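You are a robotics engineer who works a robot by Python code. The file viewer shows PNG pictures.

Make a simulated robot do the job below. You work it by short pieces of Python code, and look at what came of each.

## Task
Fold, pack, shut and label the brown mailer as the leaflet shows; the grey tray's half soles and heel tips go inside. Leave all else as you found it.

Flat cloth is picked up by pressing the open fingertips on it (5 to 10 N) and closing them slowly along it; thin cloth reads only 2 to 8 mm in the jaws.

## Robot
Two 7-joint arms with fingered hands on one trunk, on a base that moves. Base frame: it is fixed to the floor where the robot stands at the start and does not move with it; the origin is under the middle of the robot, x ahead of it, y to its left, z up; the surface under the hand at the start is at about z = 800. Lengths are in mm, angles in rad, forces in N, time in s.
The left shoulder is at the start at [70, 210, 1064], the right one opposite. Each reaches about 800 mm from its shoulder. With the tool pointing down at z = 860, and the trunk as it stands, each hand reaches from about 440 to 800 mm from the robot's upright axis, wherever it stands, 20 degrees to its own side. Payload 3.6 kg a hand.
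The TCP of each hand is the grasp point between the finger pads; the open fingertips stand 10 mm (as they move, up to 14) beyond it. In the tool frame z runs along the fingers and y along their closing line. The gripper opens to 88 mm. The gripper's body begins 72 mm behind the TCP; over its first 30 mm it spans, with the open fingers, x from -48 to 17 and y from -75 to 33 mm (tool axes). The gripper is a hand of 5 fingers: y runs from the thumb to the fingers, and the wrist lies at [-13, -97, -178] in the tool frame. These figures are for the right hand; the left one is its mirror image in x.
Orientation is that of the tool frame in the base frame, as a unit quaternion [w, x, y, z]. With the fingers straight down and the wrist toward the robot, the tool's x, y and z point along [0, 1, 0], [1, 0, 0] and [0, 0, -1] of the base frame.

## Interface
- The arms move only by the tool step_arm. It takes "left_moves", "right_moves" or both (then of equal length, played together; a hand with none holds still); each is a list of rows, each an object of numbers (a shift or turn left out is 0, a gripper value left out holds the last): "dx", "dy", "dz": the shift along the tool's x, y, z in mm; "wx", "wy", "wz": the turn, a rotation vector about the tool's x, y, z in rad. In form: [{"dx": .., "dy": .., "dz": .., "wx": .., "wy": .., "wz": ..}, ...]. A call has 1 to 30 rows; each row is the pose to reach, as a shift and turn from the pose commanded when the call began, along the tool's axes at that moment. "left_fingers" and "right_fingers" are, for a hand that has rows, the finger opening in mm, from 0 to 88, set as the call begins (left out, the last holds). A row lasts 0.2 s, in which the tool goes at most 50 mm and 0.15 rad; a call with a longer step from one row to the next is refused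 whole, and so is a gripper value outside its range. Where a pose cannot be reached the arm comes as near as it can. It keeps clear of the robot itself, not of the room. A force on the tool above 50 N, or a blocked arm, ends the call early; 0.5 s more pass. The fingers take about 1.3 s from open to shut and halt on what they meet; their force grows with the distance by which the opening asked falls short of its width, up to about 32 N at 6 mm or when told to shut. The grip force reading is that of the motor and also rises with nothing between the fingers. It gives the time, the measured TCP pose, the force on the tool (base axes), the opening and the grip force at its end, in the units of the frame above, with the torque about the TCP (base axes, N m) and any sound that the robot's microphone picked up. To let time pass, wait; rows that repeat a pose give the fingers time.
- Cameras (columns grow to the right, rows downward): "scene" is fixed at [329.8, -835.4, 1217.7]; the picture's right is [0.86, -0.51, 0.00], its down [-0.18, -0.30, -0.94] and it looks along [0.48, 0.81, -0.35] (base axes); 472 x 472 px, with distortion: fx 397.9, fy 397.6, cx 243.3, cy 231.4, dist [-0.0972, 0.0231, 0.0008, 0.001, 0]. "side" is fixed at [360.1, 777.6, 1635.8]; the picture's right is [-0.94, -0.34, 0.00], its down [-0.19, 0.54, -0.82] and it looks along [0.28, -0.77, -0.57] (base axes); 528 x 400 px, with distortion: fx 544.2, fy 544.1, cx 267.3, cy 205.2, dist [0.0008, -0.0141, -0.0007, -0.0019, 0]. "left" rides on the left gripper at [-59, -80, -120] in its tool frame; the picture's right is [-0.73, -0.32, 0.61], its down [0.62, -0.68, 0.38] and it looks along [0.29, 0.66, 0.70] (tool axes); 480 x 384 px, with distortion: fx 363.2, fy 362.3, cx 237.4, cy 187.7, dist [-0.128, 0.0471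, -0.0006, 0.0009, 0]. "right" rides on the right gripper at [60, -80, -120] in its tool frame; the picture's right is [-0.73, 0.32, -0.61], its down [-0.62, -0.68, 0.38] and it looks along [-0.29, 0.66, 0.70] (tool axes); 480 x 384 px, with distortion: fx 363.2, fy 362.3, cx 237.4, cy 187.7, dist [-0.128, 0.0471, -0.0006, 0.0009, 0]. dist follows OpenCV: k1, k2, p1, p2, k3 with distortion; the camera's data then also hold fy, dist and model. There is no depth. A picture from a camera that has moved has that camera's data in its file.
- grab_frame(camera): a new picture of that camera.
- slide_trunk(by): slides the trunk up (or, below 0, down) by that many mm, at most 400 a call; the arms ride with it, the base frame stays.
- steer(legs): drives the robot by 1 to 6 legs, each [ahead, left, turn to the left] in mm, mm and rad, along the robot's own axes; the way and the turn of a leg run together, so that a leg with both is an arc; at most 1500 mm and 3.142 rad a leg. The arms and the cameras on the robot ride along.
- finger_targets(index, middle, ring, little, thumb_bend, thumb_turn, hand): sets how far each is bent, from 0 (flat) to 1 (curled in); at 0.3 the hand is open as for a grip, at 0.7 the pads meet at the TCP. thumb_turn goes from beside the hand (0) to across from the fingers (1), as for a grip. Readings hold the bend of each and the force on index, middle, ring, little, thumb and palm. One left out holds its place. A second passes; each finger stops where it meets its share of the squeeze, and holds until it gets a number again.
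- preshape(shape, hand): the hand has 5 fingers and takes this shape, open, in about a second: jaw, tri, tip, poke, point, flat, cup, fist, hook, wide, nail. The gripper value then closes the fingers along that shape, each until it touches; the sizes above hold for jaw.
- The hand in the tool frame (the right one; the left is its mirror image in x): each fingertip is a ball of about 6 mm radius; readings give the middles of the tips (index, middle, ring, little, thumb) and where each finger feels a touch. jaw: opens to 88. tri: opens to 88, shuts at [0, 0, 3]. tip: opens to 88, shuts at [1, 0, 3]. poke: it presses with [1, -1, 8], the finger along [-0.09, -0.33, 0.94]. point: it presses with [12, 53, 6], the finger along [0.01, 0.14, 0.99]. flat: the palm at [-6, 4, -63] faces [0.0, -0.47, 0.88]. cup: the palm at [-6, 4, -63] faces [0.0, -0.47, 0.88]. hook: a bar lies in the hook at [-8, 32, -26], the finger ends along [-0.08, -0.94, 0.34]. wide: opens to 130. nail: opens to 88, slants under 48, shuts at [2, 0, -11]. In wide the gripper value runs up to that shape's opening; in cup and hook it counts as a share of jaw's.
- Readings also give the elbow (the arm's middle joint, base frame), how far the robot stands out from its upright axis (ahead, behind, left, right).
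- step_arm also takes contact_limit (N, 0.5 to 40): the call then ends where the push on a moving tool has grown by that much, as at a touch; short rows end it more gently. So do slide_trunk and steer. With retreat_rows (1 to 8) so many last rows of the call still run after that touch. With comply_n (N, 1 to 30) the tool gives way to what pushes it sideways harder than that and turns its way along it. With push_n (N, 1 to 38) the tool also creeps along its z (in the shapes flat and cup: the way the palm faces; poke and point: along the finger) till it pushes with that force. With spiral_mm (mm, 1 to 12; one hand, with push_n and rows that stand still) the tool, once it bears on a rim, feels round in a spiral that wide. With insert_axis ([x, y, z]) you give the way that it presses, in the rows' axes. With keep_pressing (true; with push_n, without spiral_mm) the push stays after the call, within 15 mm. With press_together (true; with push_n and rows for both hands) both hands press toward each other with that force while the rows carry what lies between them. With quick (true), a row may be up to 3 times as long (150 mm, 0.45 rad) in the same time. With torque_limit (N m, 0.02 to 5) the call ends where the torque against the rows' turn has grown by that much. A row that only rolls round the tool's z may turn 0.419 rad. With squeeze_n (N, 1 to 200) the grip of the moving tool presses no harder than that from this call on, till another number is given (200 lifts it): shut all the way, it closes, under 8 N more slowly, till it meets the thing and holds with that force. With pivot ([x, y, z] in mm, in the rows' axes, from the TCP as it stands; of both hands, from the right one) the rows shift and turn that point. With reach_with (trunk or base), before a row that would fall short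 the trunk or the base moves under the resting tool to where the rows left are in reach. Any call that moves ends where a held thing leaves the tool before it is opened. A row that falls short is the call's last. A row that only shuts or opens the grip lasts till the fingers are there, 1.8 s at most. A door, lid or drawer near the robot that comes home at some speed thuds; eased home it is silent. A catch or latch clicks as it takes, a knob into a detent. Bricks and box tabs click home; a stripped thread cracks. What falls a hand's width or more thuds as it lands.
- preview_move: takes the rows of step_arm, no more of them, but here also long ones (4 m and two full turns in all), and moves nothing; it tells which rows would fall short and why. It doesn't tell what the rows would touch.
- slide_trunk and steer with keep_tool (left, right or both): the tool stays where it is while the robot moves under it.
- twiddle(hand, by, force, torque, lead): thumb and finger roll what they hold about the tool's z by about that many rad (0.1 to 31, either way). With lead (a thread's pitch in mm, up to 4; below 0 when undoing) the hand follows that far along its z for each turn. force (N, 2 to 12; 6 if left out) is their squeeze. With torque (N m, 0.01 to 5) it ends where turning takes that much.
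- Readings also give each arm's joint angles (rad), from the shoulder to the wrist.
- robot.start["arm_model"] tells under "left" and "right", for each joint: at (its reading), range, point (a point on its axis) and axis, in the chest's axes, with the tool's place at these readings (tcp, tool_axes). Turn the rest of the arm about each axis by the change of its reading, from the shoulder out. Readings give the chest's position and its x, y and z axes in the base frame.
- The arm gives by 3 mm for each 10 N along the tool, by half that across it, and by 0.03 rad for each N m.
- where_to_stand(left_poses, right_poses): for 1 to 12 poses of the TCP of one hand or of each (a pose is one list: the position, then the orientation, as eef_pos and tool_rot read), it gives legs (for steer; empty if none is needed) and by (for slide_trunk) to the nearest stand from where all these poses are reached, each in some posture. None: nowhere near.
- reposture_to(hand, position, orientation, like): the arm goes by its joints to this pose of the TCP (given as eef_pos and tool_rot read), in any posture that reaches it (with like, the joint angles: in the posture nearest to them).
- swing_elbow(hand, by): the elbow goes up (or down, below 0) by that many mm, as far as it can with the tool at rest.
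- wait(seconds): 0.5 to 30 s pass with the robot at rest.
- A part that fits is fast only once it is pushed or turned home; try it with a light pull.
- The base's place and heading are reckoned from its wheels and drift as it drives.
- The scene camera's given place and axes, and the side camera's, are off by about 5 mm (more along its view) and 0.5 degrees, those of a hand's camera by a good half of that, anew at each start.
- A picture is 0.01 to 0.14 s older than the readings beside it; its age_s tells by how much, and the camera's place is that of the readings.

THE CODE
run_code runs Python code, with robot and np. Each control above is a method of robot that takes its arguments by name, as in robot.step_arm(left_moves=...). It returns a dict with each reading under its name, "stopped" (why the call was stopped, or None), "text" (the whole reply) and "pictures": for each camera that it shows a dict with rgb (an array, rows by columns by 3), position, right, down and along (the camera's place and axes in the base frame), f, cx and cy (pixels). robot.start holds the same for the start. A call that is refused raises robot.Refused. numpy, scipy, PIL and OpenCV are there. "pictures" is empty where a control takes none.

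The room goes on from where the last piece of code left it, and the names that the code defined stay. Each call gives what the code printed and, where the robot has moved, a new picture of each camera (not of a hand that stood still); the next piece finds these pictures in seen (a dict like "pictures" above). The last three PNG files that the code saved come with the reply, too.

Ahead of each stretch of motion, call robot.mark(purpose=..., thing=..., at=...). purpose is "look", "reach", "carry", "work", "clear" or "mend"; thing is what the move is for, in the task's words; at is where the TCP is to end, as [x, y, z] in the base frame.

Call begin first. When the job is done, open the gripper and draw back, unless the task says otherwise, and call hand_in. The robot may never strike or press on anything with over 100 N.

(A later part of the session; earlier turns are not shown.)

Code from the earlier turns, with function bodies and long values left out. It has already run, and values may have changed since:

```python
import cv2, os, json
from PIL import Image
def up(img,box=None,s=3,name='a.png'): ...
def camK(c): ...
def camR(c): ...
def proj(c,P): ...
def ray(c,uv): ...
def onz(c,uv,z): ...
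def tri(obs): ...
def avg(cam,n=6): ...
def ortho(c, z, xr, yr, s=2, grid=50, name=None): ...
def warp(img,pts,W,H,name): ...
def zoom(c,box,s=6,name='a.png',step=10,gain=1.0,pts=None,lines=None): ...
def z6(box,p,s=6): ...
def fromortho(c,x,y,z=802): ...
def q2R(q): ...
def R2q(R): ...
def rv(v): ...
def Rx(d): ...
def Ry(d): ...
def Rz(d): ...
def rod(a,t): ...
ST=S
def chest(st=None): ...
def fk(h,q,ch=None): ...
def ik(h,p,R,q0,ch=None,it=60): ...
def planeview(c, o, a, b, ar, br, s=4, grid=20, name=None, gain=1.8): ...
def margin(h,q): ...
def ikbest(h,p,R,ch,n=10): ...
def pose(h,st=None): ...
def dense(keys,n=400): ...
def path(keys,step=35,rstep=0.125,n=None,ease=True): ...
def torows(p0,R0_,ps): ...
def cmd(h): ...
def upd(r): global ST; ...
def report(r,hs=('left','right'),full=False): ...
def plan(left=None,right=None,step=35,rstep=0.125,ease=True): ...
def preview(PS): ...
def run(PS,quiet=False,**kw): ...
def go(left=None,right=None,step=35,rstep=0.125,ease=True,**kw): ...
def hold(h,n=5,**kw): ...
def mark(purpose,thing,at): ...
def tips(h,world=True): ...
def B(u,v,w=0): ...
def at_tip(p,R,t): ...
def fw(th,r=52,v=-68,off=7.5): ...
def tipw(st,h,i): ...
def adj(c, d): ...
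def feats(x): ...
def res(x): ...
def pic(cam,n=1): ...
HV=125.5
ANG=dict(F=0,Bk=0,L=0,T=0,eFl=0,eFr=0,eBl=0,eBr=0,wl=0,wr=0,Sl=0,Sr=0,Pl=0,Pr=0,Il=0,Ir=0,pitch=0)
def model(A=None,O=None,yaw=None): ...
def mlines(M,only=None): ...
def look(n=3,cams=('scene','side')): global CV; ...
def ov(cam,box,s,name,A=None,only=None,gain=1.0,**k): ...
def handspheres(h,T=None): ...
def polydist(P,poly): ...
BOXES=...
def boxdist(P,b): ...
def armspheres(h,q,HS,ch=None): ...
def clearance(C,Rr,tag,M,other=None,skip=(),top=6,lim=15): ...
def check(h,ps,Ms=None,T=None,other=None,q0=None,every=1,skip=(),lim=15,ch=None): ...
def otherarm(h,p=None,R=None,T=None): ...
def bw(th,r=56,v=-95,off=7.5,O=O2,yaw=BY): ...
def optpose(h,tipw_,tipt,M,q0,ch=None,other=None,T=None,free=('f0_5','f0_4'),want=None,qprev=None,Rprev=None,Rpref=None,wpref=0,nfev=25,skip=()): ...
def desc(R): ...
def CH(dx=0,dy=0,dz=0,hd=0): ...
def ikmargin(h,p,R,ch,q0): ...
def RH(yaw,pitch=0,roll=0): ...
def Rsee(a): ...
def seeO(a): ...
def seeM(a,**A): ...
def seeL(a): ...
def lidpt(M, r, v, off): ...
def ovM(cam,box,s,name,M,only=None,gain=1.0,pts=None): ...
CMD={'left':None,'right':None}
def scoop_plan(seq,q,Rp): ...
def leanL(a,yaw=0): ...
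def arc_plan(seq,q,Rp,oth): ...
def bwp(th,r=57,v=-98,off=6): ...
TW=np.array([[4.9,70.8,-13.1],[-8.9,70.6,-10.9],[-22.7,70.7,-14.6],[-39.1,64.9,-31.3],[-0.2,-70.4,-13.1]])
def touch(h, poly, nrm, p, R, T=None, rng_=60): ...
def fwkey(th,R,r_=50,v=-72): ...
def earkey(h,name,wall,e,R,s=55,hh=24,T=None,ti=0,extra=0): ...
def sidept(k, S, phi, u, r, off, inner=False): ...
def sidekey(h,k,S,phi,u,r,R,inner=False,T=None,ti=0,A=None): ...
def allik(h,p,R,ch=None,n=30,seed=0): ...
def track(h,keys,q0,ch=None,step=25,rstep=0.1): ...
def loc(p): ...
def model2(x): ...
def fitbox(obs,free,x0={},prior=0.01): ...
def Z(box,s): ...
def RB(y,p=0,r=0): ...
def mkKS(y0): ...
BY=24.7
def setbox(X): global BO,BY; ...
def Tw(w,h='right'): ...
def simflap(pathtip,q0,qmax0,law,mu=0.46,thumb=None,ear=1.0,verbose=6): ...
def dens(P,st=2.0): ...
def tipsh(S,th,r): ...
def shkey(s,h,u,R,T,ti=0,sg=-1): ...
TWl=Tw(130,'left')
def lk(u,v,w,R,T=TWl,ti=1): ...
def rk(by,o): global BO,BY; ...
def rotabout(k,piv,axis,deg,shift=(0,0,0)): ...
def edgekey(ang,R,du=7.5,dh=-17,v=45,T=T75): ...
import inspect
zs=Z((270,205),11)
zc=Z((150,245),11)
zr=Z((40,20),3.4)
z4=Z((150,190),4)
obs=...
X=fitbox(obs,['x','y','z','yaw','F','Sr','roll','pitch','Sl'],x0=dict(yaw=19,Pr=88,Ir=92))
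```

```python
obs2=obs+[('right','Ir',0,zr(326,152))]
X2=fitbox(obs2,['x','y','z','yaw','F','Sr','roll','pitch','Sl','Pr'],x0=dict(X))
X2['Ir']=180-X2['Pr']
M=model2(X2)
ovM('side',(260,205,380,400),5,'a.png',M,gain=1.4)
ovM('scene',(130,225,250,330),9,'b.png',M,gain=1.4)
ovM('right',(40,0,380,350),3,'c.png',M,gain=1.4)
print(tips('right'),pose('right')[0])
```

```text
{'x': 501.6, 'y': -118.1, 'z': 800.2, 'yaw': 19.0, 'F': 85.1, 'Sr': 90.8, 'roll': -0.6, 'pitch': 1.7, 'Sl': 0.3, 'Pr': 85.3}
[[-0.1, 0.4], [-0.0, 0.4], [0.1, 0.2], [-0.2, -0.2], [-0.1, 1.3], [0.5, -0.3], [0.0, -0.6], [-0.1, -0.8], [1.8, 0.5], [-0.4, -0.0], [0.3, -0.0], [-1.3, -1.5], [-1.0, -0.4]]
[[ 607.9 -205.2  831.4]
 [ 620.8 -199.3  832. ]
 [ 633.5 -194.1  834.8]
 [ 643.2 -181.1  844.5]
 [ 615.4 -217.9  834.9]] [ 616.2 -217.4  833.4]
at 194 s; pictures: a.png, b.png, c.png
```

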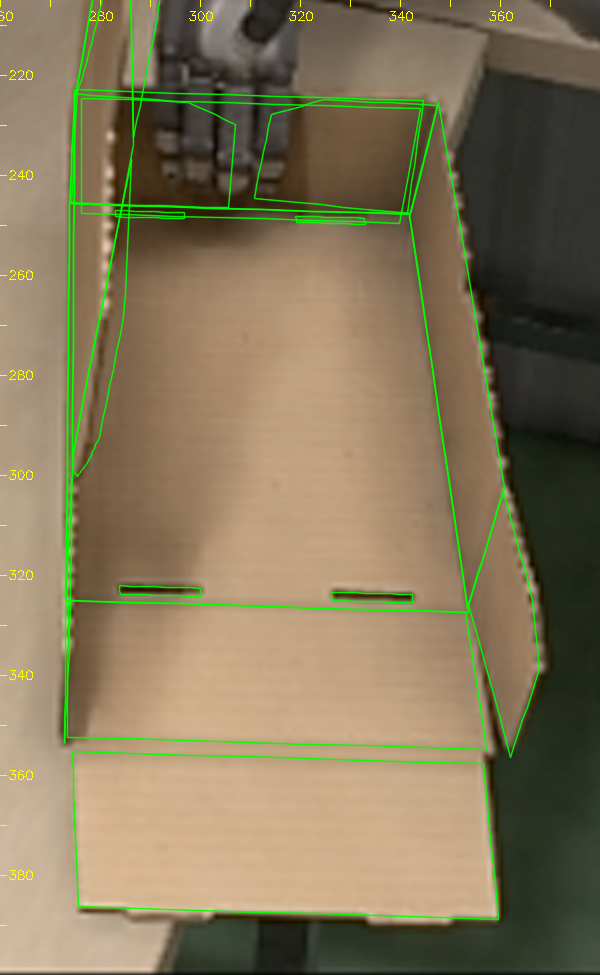

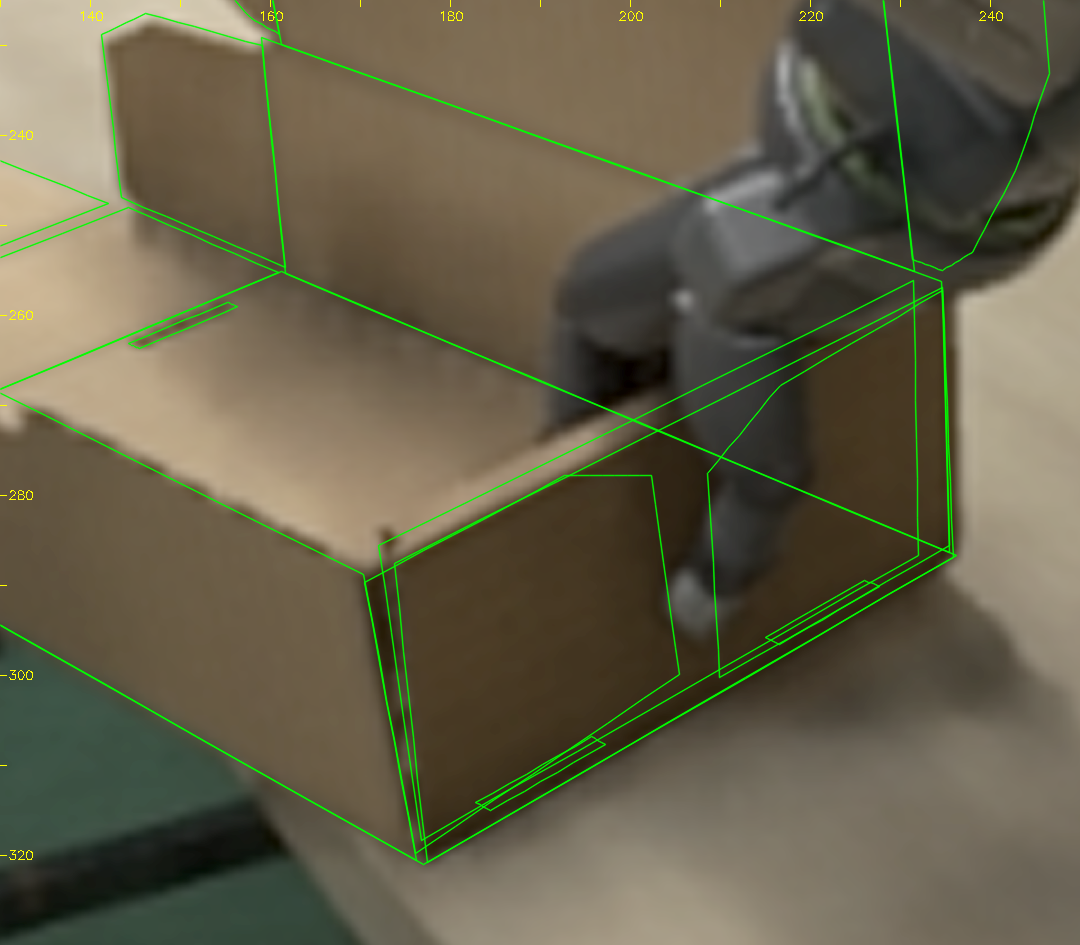

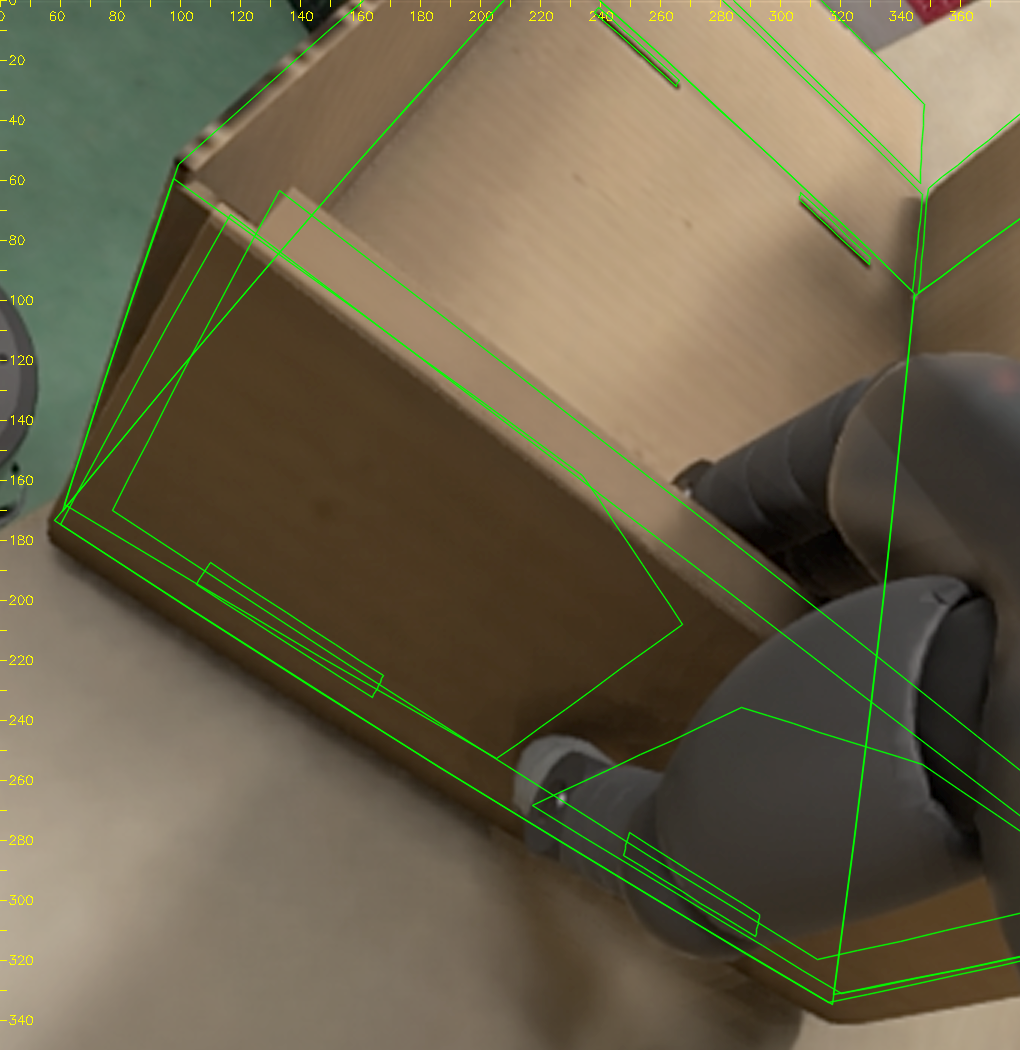

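```python
X2['pitch']=0; setbox(X2); ANG['pitch']=0; ANG['Pr']=88; ANG['Ir']=92; ANG['Sr']=90
mark('work','right inner wall of the mailer: press its top down so the tabs click',pose('right')[0]-[0,0,8])
CMD['right']=None
r=hold('right',8,push_n=22)
print(r['text'])
```

```text
t 195.8 stopped None [] {'left_mean force': [0.29, -0.11, -0.02], 'left_touch': [[-8.1, 34.1, -22.0], None, None, None, None], 'right_mean force': [-0.16, -2.27, 16.4], 'right_touch': [[1.5, 10.3, 2.6], [-10.0, 12.0, 1.7], [-23.3, 12.2, -0.9], [-35.8, 14.5, -10.6], [-1.6, 0.9, -0.1]], "right joints allow a turn about the tool's z of": [0.698, -1.222]}
  right [617.7, -217.2, 828.2] F [-0.1, -3.0, 21.4] w 13.8 ff [16.9, 7.0, 3.5, 2.2, 31.3, 0.1]  q [1.7, 0.68, -2.13, 1.57, -0.7, 0.84, 1.69]
t: 195.8
left_eef_pos: [610.7, -26.8, 1059.7]
left_tool_rot: [0.2, 0.673, 0.684, 0.199]
left_ft_force: [-0.4, 0.1, 1.1]
left_mean force: [0.29, -0.11, -0.02]
left_ft_torque: [0.0, 0.01, -0.02]
left_width: 76.5
left_finger_force: 0.0
left_shape: wide
left_bend: [0.36, 0.36, 0.36, 0.36, 0.35, 0.98]
left_finger forces: [0.4, 0.1, 0.0, 0.0, 0.0, 0.0]
left_fingertips: [[-4.5, 44.4, 4.5], [9.3, 43.0, 3.3], [23.2, 43.8, 0.7], [36.0, 43.7, -13.7], [-0.1, -44.5, 2.6]]
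left_touch: [[-8.1, 34.1, -22.0], -, -, -, -]
left_joint angles: [2.375, 0.473, -2.178, 2.433, 0.724, -1.417, 2.164]
left_elbow: [413.4, 230.8, 1310.8]
right_eef_pos: [617.7, -217.2, 828.2]
right_tool_rot: [0.003, -0.133, 0.991, 0.012]
right_ft_force: [-0.1, -3.0, 21.4]
right_mean force: [-0.16, -2.27, 16.4]
right_ft_torque: [0.14, 0.0, 0.17]
right_width: 13.8
right_finger_force: 31.6
right_shape: wide
right_bend: [0.65, 0.63, 0.62, 0.61, 0.68, 1.0]
right_finger forces: [16.9, 7.0, 3.5, 2.2, 31.3, 0.1]
right_fingertips: [[0.6, 12.9, 2.8], [-8.5, 14.8, 2.3], [-22.8, 16.1, -0.6], [-36.1, 17.3, -10.4], [-2.7, -1.4, 0.1]]
right_touch: [[1.5, 10.3, 2.6], [-10.0, 12.0, 1.7], [-23.3, 12.2, -0.9], [-35.8, 14.5, -10.6], [-1.6, 0.9, -0.1]]
right_joint angles: [1.695, 0.682, -2.133, 1.573, -0.698, 0.843, 1.686]
right_elbow: [455.3, -483.3, 1134.9]
right joints allow a turn about the tool's z of: [0.698, -1.222]
trunk travel left (down, up): [-656.0, 284.0]
robot x, y, heading: [138.8, -97.8, 0.001]
stands out: [571.0, 267.0, 401.0, 463.0]
chest position: [135.7, -99.9, 1118.8]
chest axes: [[1.0, -0.0008, -0.0003], [0.0008, 1.0, 0.0003], [0.0003, -0.0003, 1.0]]
at 196 s; pictures: scene, right, side
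```

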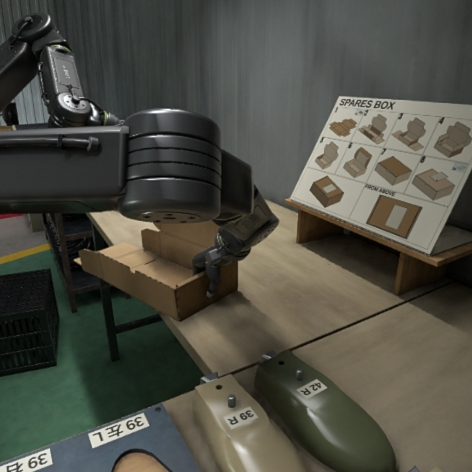

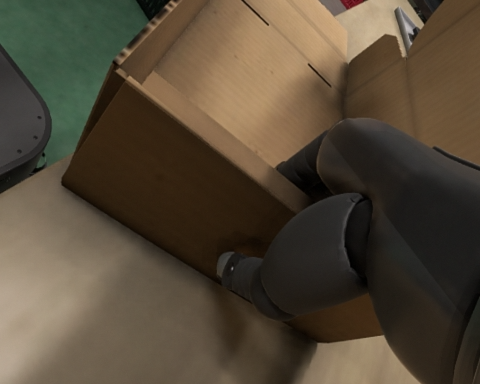

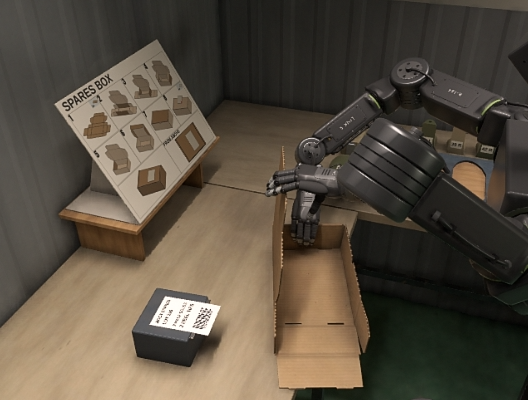

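```python
old=dict(CV)
look(16,('scene','side','right'))
a=zoom(old['side'],(278,218,358,258),14,None,gain=1.6,step=5); b=zoom(CV['side'],(278,218,358,258),14,None,gain=1.6,step=5)
Image.fromarray(np.vstack([a,b])).save('a.png')
a=zoom(old['scene'],(155,250,245,325),7,None,gain=1.8,step=5); b=zoom(CV['scene'],(155,250,245,325),7,None,gain=1.8,step=5)
Image.fromarray(np.hstack([a,b])).save('b.png')
zoom(CV['right'],(50,30,220,200),6,'c.png',gain=1.6)
```

```text
at 196 s; pictures: a.png, b.png, c.png
```

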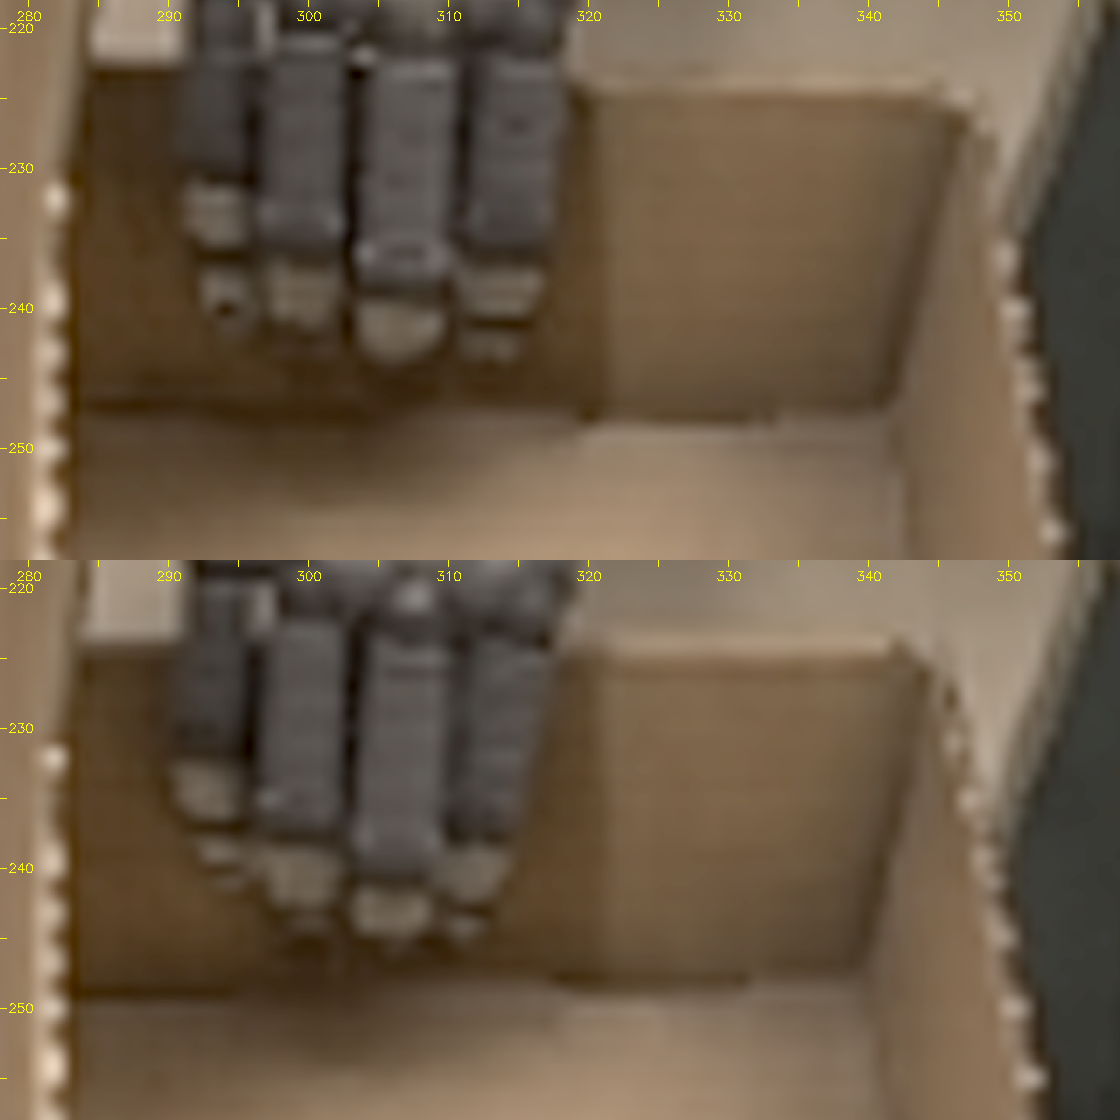

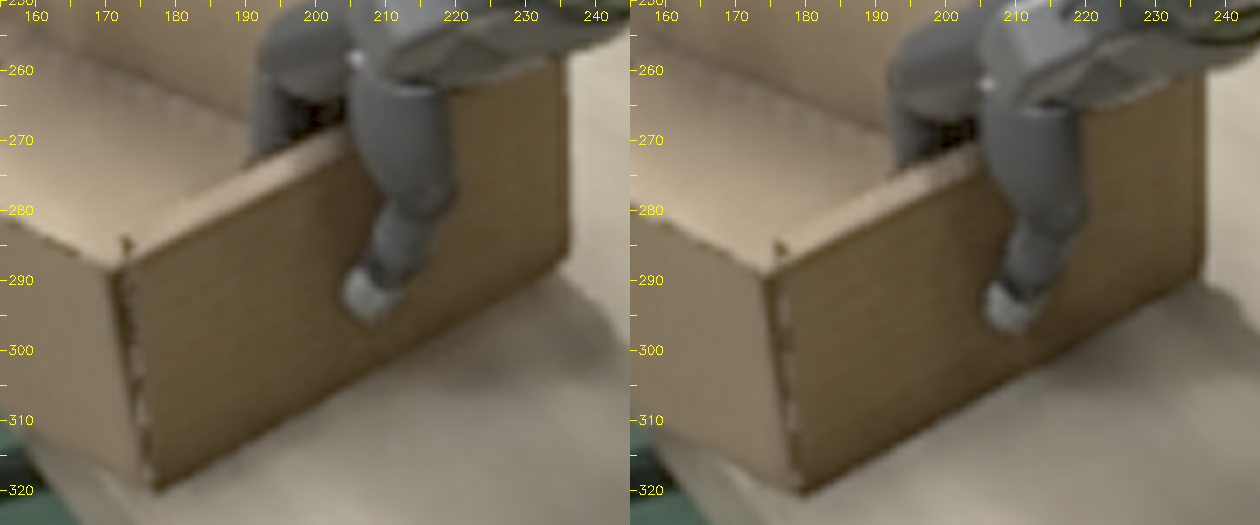

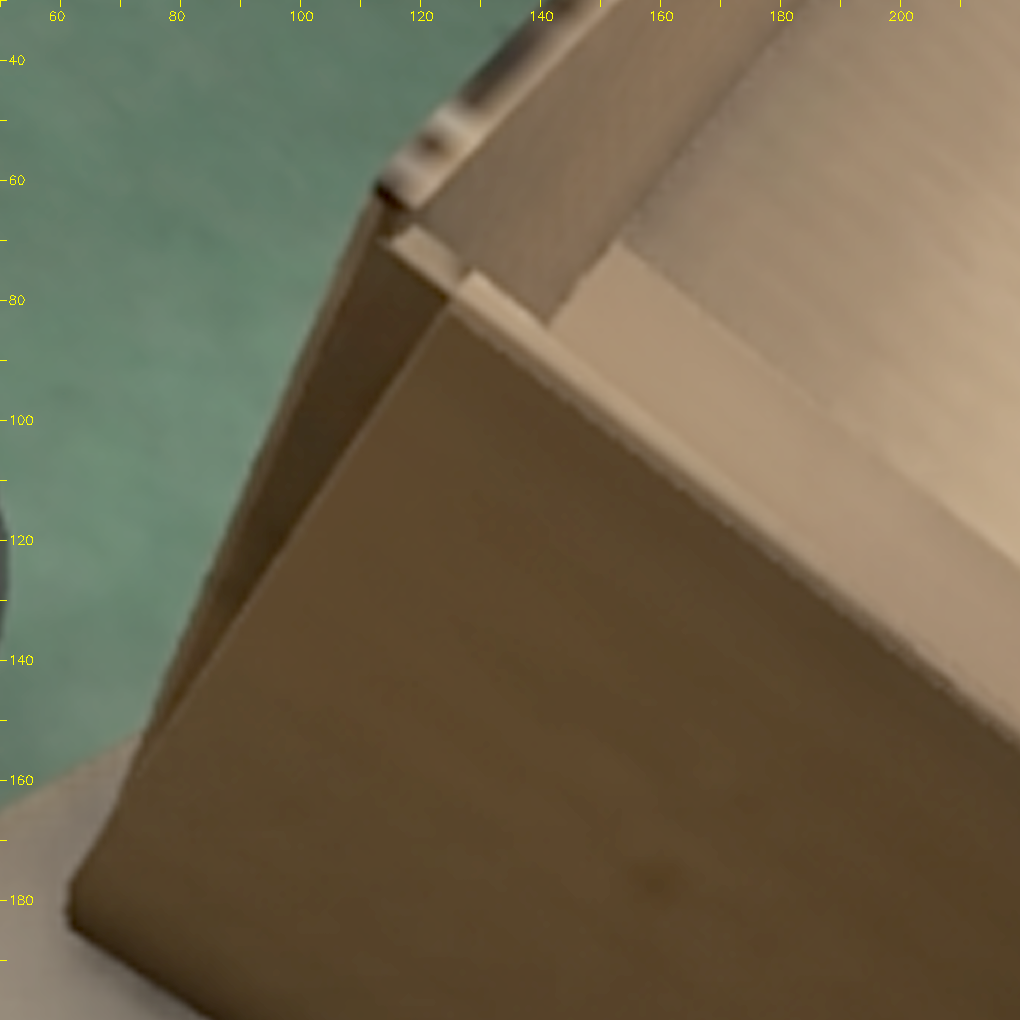

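```python
print([k for k in ST.keys()])
zoom(CV['right'],(180,100,420,360),4,'c.png',gain=2.0)
```

```text
['stopped', 'text', 't', 'left_eef_pos', 'left_tool_rot', 'left_ft_force', 'left_ft_torque', 'left_width', 'left_finger_force', 'left_shape', 'left_bend', 'left_finger forces', 'left_fingertips', 'left_joint angles', 'left_elbow', 'right_eef_pos', 'right_tool_rot', 'right_ft_force', 'right_ft_torque', 'right_width', 'right_finger_force', 'right_shape', 'right_bend', 'right_finger forces', 'right_fingertips', 'right_joint angles', 'right_elbow', 'trunk travel left (down, up)', 'robot x, y, heading', 'stands out', 'chest position', 'chest axes', 'pictures', 'arm_model', 'right_touch', "left joints allow a turn about the tool's z of", "right joints allow a turn about the tool's z of", 'left_mean force', 'left_still pressing with', 'left_touch', 'right_mean force', 'taken', 'stopped (left hand)', 'stopped in row 5 (right hand)', 'stopped in row 11 (right hand)', 'stopped in row 4 (right hand)', 'stopped in row 2 (right hand)']
at 196 s; pictures: c.png
```

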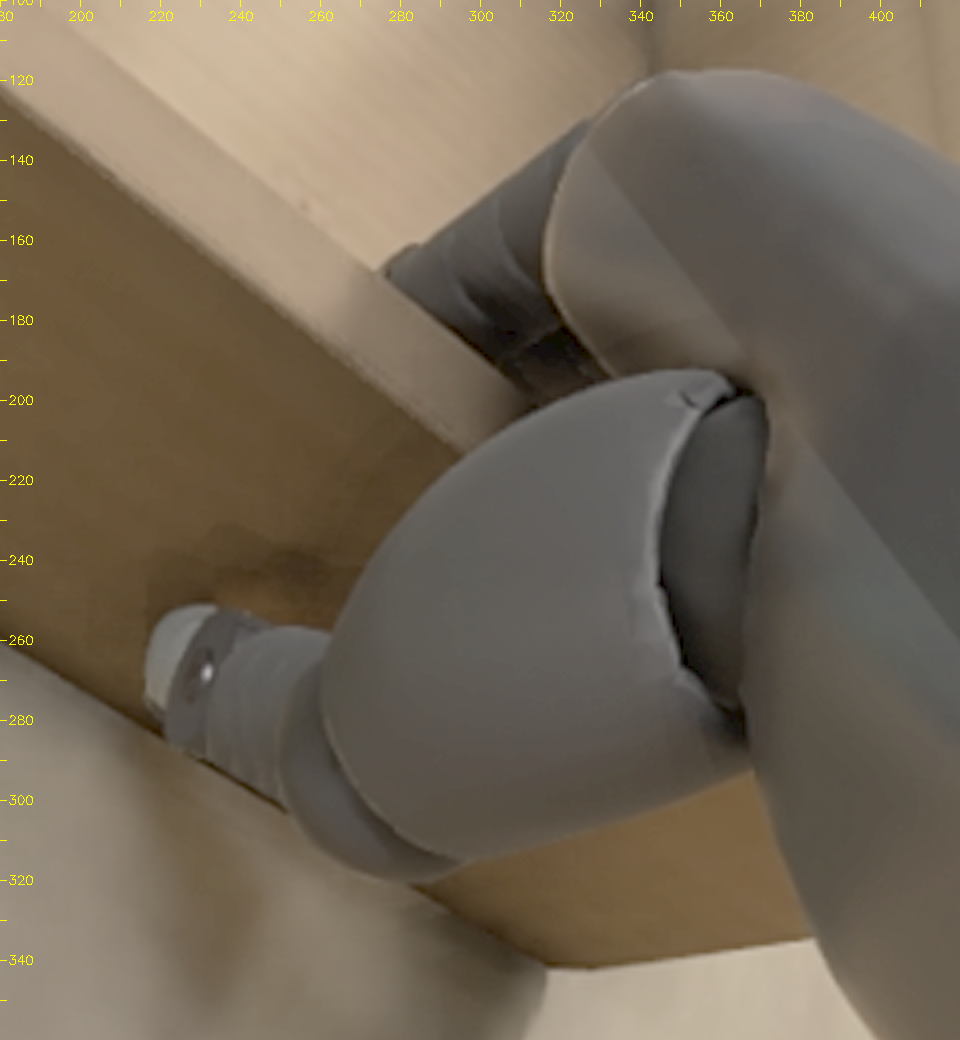

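```python
z14=Z((278,218),14); z7=Z((155,250),7); z6=Z((50,30),6)
zoom(CV['side'],(260,300,380,400),8,'a.png',gain=1.2,step=5)
import matplotlib
print(matplotlib.__version__)
```

```text
Traceback (most recent call last):
  File "code127", line 4, in <module>
    import matplotlib
ModuleNotFoundError: No module named 'matplotlib'
at 196 s; pictures: a.png
```

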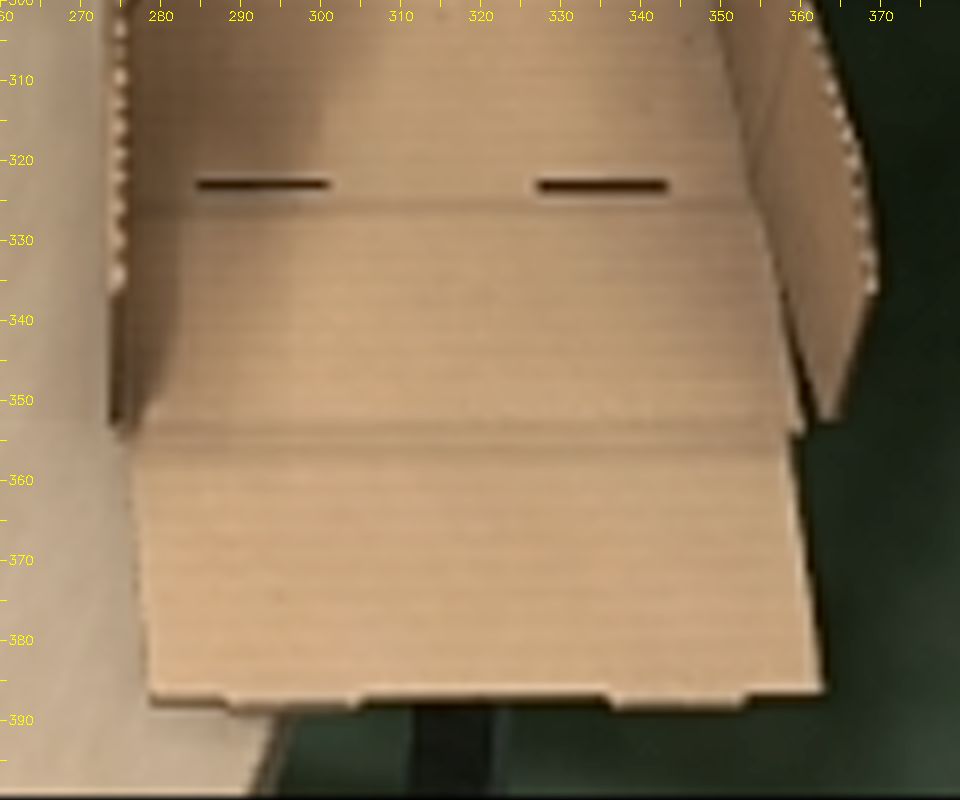

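```python
z8=Z((260,300),8)
obs=[('side','slot0l',None,z8(602,187)),('side','slot1l',None,z8(263,185)),
('side','Il',1,z8(824,690)),('side','Il',2,z8(151,696)),
('scene','base',3,z7(802-630,490)),('scene','base',2,z7(1204-630,268)),
('right','base',3,z6(80,900)),('right','Sr',1,z6(462,285)),('right','F',2,z6(395,200)),('scene','Sr',1,z7(778-630,272)),('side','slot0r',None,z14(650,984-560))]
X=fitbox(obs,['x','y','yaw','F','Sr','roll','Sl'],x0=dict(yaw=20.5,z=802))
setbox(X)
def section(h,keys,T,M,name,axes=(1,2),rng=(-230,-60,-10,150),s=6,panels=None):
    W=int((rng[1]-rng[0])*s); H=int((rng[3]-rng[2])*s); ims=[]
    for p,R in keys:
        im=np.full((H,W,3),255,np.uint8); f=lambda q:(int((q[axes[0]]-rng[0])*s),int((rng[3]-q[axes[1]])*s))
        C,Rr,tag=handspheres(h,T)
        for c,r_,t in zip(C,Rr,tag):
            cv2.circle(im,f(loc(p+R@c)),int(r_*s),(255,0,0) if t.startswith('f4') else (0,0,255) if t[:2] in('f0','f1') else (150,150,150) if t[0]=='f' and t[1].isdigit() else (0,150,0),1,cv2.LINE_AA)
        for n,P in M.items():
            if panels is None or n in panels: cv2.polylines(im,[np.array([f(loc(q)) for q in P],np.int32)],True,(120,70,0),2,cv2.LINE_AA)
        ims.append(im)
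    Image.fromarray(np.hstack(ims)).save(name)
p,R=pose('right'); print(loc(p),desc(R),[loc(t).round(1) for t in tips('right')])
piv=B(80,-122,25); ax=Rz(BY)@np.array([-1,0,0])
section('right',[(p,R),rotabout((p,R),piv,ax,18,(0,0,-12))],None,model(),'a.png',rng=(-190,-70,-10,130),s=5,panels=['Sr','Ir','base','eFr'])
print(desc(rotabout((p,R),piv,ax,18)[1]))
```

```text
{'x': 502.8, 'y': -122.3, 'yaw': 20.3, 'F': 86.3, 'Sr': 90.4, 'roll': 0.0, 'Sl': -0.3}
[[0.3, -0.5], [0.4, 0.1], [-0.2, 0.0], [-0.0, -0.1], [0.1, 1.7], [0.3, 0.4], [-0.9, -1.0], [0.9, 0.2], [0.3, -0.4], [1.7, -0.8], [0.4, 0.4]]
[  74.8 -128.9   25.2] yaw 105 pitch -1 roll -1 [array([  75.4, -115.9,   22.7]), array([  84.6, -114.8,   23.3]), array([  98.9, -114.9,   26.4]), array([ 112.1, -115. ,   36.3]), array([  77.4, -130.5,   25.1])]
yaw 105 pitch 17 roll -2
at 196 s; pictures: a.png
```

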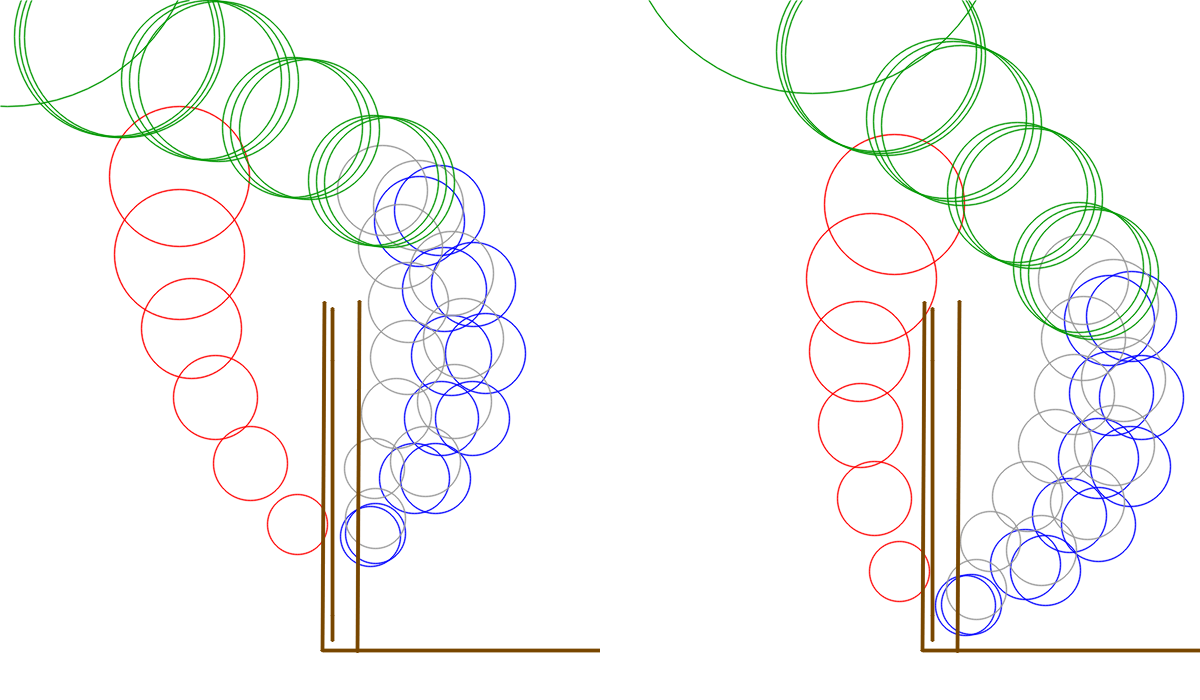

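```python
CMD['right']=None
mark('work','right inner wall of the mailer: press its top down so the tabs click',pose('right')[0]-[0,0,12])
r=hold('right',10,push_n=22,squeeze_n=7,right_fingers=0)
print(loc(pose('right')[0]),[loc(t).round(1) for t in tips('right')])
old=dict(CV)
look(12,('scene','side','right'))
a=zoom(old['side'],(278,218,358,258),14,None,gain=1.6,step=5); b=zoom(CV['side'],(278,218,358,258),14,None,gain=1.6,step=5)
Image.fromarray(np.vstack([a,b])).save('a.png')
a=zoom(old['scene'],(155,250,245,325),7,None,gain=1.8,step=5); b=zoom(CV['scene'],(155,250,245,325),7,None,gain=1.8,step=5)
Image.fromarray(np.hstack([a,b])).save('b.png')
```

```text
t 198.2 stopped None [] {'left_mean force': [0.36, 0.25, 0.23], 'left_touch': [[-7.7, 34.0, -22.6], None, None, None, None], 'right_mean force': [0.72, -0.59, 12.69], 'right_touch': [[8.5, 13.0, 8.2], [-7.1, 11.5, 7.7], [-22.8, 11.2, 0.0], [-41.6, 12.5, -61.3], [-1.0, -0.7, 0.6]], "right joints allow a turn about the tool's z of": [0.698, -1.222], 'heard': 'click, click'}
  right [617.6, -215.3, 811.2] F [0.0, -0.6, 21.7] w 15.1 ff [11.3, 3.8, 0.2, 1.9, 6.4, 2.4]  q [1.66, 0.67, -2.13, 1.55, -0.7, 0.82, 1.67]
[  75.4 -127.1    8.2] [array([  71.3, -113.4,    7. ]), array([  85.2, -113. ,    6.3]), array([  99.5, -113.1,    9.3]), array([ 112.2, -113.4,   19.3]), array([  76. , -131.6,    7. ])]
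at 198 s; pictures: scene, right, side, a.png, b.png
```

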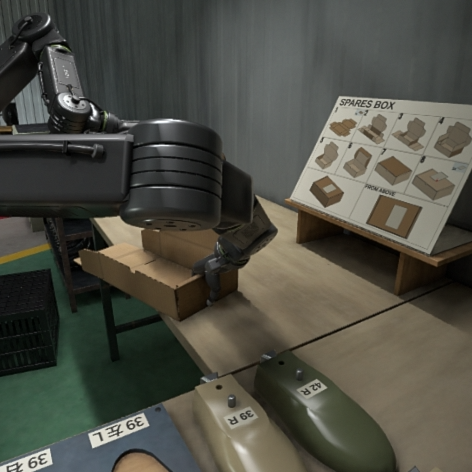

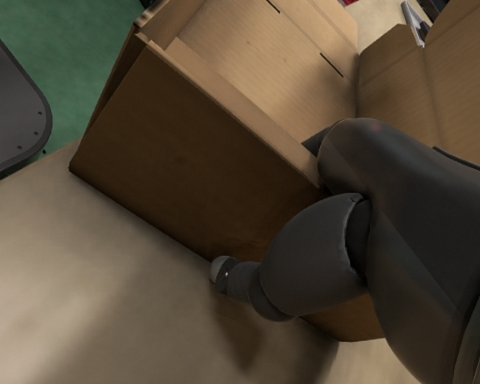

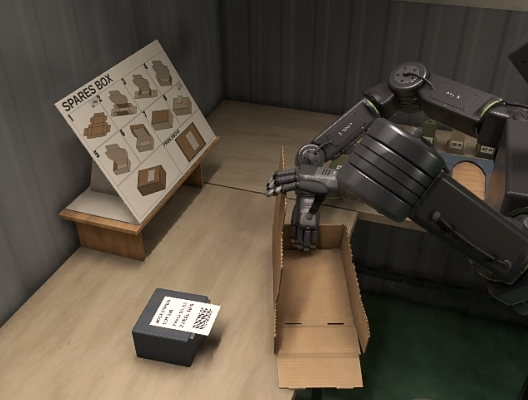

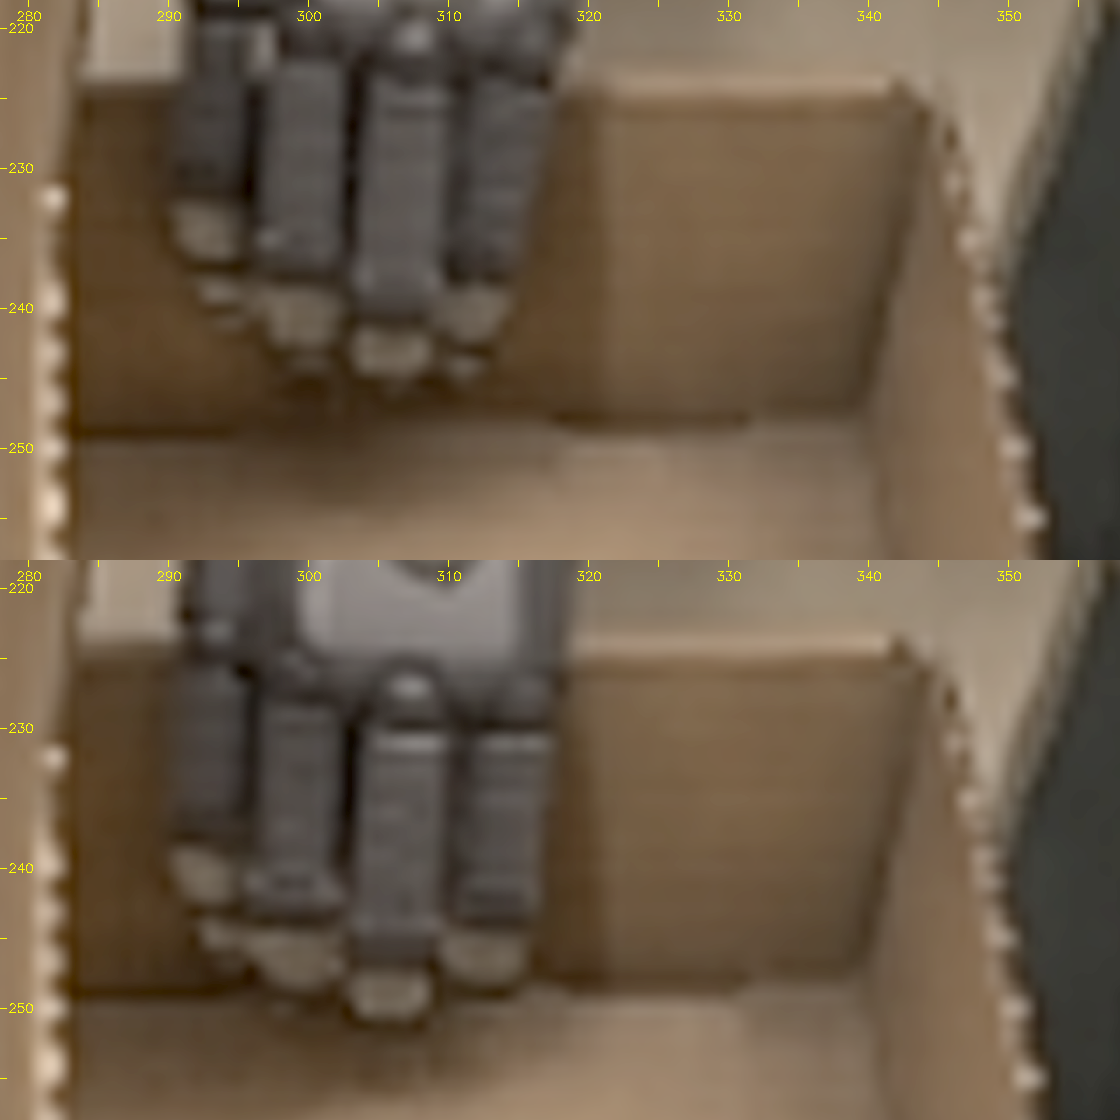

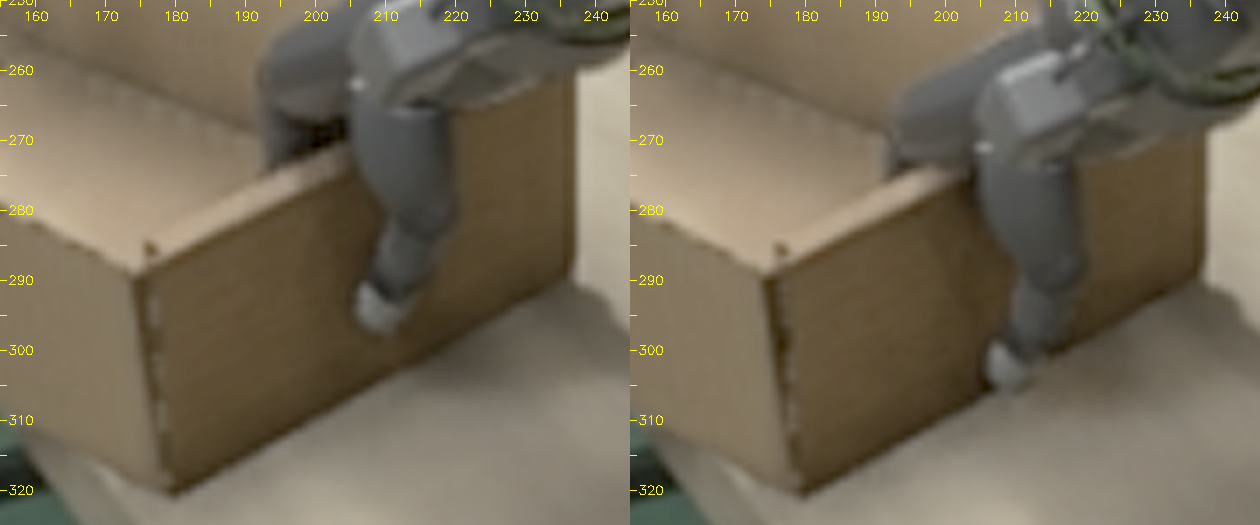

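```python
import linecache,re
ks=sorted([k for k in linecache.cache if re.match(r'code\d+',k)],key=lambda s:int(s[4:]))
print(len(ks),ks[:3],ks[-3:])
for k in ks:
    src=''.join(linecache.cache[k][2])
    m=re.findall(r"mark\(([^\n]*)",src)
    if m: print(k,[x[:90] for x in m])
```

```text
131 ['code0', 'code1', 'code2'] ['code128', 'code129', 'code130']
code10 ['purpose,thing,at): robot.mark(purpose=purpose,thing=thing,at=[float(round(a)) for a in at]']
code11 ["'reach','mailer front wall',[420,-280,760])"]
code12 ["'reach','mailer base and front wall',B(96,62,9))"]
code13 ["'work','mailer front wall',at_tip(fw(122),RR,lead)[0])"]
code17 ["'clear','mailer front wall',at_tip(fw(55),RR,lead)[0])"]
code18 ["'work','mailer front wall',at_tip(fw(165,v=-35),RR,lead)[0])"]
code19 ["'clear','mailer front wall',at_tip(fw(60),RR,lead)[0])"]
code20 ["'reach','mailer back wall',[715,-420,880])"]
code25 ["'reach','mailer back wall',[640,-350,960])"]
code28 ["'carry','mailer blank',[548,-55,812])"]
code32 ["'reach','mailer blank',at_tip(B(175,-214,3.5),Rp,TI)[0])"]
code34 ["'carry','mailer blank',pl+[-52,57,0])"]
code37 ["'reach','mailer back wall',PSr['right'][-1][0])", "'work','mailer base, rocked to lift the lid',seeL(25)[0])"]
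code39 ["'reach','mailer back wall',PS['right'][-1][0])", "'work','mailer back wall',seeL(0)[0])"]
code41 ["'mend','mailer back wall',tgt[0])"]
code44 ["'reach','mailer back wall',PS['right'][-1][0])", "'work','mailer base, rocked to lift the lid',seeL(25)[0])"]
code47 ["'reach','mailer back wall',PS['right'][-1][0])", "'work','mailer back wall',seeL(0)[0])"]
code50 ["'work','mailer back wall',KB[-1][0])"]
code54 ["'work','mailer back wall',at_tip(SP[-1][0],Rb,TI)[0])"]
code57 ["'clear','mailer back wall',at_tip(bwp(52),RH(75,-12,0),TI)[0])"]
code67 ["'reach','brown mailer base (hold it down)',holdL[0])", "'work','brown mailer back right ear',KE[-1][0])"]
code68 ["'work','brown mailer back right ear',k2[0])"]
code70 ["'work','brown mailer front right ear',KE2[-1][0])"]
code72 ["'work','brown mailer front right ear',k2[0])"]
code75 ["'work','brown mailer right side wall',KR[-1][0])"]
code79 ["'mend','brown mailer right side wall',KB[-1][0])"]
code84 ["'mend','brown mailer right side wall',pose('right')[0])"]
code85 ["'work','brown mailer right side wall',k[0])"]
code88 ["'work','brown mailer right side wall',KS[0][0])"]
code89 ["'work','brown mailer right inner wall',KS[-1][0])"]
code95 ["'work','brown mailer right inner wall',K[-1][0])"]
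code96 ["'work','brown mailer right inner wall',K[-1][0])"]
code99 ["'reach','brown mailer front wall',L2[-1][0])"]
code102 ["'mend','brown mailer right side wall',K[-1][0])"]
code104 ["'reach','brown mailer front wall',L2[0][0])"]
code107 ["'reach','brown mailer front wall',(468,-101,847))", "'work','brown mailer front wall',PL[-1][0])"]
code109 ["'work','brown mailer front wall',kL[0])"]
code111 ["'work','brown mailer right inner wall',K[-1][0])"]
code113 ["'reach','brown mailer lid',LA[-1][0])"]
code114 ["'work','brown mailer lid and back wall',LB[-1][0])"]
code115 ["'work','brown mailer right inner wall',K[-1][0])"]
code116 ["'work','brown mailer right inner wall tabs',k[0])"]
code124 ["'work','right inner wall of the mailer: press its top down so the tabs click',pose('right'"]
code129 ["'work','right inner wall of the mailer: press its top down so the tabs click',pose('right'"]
at 198 s; pictures: none, as the robot has not moved
```

```python
ANG.update(F=86,Bk=86,L=4,Sr=90,Pr=90,Ir=90,eFl=-3,eBl=0,eFr=90,eBr=90)
print(TWl.round(1).tolist())
def lt(u,v,h,R,T=None,ti=0): return at_tip(B(u,v,h),R,(TWl if T is None else T)[ti])
KB=[];MB=[]
for e,y,p_ in ((0,-72,2),(35,-74,8),(70,-74,14),(105,-68,18),(128,-60,20),(143,-54,20)):
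    k,tg,M=earkey('left','eBl',86,e,RB(y,p_),s=58,hh=34,T=TWl); KB.append(k); MB.append(M); print('B',e,tg,np.round(loc(k[0]+k[1]@TWl[0])))
KF=[];MF=[]
for e,y,p_ in ((-3,-72,12),(30,-72,15),(60,-78,18),(95,-88,20),(127,-96,18),(143,-102,16)):
    k,tg,M=earkey('left','eFl',86,e,RB(y,p_),s=56,hh=30,T=TWl); KF.append(k); MF.append(M); print('F',e,tg,np.round(loc(k[0]+k[1]@TWl[0])))
T78l=Tw(78,'left'); T58l=Tw(58,'left')
def flapkey(S,r,u,R,T=TWl,ti=1):
    t=np.radians(S); return at_tip(B(u,HV+r*np.cos(t)+7.5*np.sin(t),r*np.sin(t)-7.5*np.cos(t)),R,T[ti])
KS=[flapkey(0,132,62,RB(-90,-32)),flapkey(25,128,70,RB(-90,-30)),flapkey(55,125,78,RB(-90,-28)),flapkey(86,122,82,RB(-90,-28))]
KI=[shkey(*tipsh(*p),u,R,T78l,sg=1) for p,u,R in (((90,22,49),72,RB(-90,-30)),((91,40,51),72,RB(-90,-29)),((91,79,53),74,RB(-90,-25)))]+[shkey(51,45,76,RB(-90,-11),T58l,sg=1),(B(82,122.5,9),RB(-90,0))]
KRr=[pose('right'),(B(70,-40,100),RB(88,-10)),at_tip(B(68,21,6),RB(90,-18),TW[4]),(B(72,-50,9),RB(88,0))]
cp,cR=chest(); qL=np.array(ST['left_joint angles']); qR=np.array(ST['right_joint angles'])
LK=[pose('left')]+KB+KF+KS+KI
for d in ([0,0,0],[0,0,120],[0,0,180],[-70,0,100],[-60,60,120]):
    ch=(cp+d,cR)
    o=track('left',[(LK[0][0]+d,LK[0][1])]+LK[1:],qL,ch,step=60,rstep=0.25); print(d,'L',[round(float(w),2) for _,w in o]); print('     j',[int(margin('left',q).argmin()+1) for q,_ in o])
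    o=track('right',KRr,ik('right',*KRr[0],qR,ch)[0],ch,step=60,rstep=0.25); print('     R',[round(float(w),2) for _,w in o],[int(margin('right',q).argmin()+1) for q,_ in o])
```

```text
[[-4.9, 70.8, -13.1], [8.9, 70.6, -10.9], [22.7, 70.7, -14.6], [39.1, 64.9, -31.3], [0.2, -70.4, -13.1]]
B 0 f0_3 [179. 181.  33.]
B 35 f0_4 [139. 175.  36.]
B 70 f0_5 [114. 150.  38.]
B 105 f1_3 [107. 118.  38.]
B 128 f1_3 [112.  99.  38.]
B 143 f3_5 [115.  89.  37.]
F -3 f3_5 [-52. 177.  26.]
F 30 f2_4 [  1. 186.  30.]
F 60 f1_3 [ 38. 166.  33.]
F 95 f1_3 [ 54. 130.  34.]
F 127 f0_5 [47. 96. 33.]
F 143 f0_5 [37. 83. 33.]
[0, 0, 0] L [0.02, 0.34, 0.27, 0.25, 0.27, 0.27, -77.84, -39.09, 0.03, 0.19, 0.26, 0.29, 0.06, 0.27, 0.36, 0.28, 0.25, 0.26, 0.3, 0.33, 0.37]
     j [3, 4, 4, 4, 4, 4, 4, 4, 4, 4, 4, 4, 5, 1, 4, 4, 4, 4, 4, 4, 4]
     R [0.47, 0.56, 0.42] [3, 3, 3]
[0, 0, 120] L [0.03, 0.38, 0.45, 0.44, 0.45, 0.45, 0.03, 0.12, 0.25, 0.39, 0.45, 0.49, 0.08, 0.13, 0.18, 0.45, 0.49, 0.5, 0.55, 0.58, 0.63]
     j [3, 3, 3, 4, 4, 4, 4, 4, 4, 4, 4, 4, 5, 5, 5, 4, 4, 4, 4, 4, 4]
     R [0.48, 0.55, 0.42] [3, 3, 3]
[0, 0, 180] L [0.03, 0.22, 0.44, 0.52, 0.57, 0.54, 0.23, 0.3, 0.41, 0.45, 0.45, 0.45, 0.06, 0.44, 0.45, 0.47, 0.54, 0.57, 0.59, 0.41, 0.34]
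     j [3, 3, 3, 3, 3, 6, 4, 4, 4, 3, 3, 3, 6, 3, 3, 3, 3, 3, 3, 3, 3]
     R [0.52, 0.57, 0.45] [3, 2, 3]
[-70, 0, 100] L [0.06, 0.35, 0.43, 0.45, 0.48, 0.5, 0.12, 0.26, 0.43, 0.5, 0.53, 0.55, 0.06, 0.16, 0.23, 0.46, 0.67, 0.7, 0.76, 0.79, 0.74]
     j [3, 3, 3, 3, 3, 3, 4, 4, 4, 3, 3, 3, 5, 5, 5, 5, 5, 4, 4, 4, 6]
     R [0.42, 0.52, 0.45] [6, 2, 3]
[-60, 60, 120] L [0.07, 0.34, 0.42, 0.46, 0.5, 0.52, 0.16, 0.27, 0.43, 0.46, 0.49, 0.5, 0.14, 0.31, 0.44, 0.64, 0.65, 0.67, 0.75, 0.81, 0.74]
     j [3, 3, 3, 3, 3, 3, 4, 4, 4, 3, 3, 3, 5, 5, 5, 4, 4, 4, 4, 4, 6]
     R [0.38, 0.5, 0.45] [6, 6, 3]
at 198 s; pictures: none, as the robot has not moved
```

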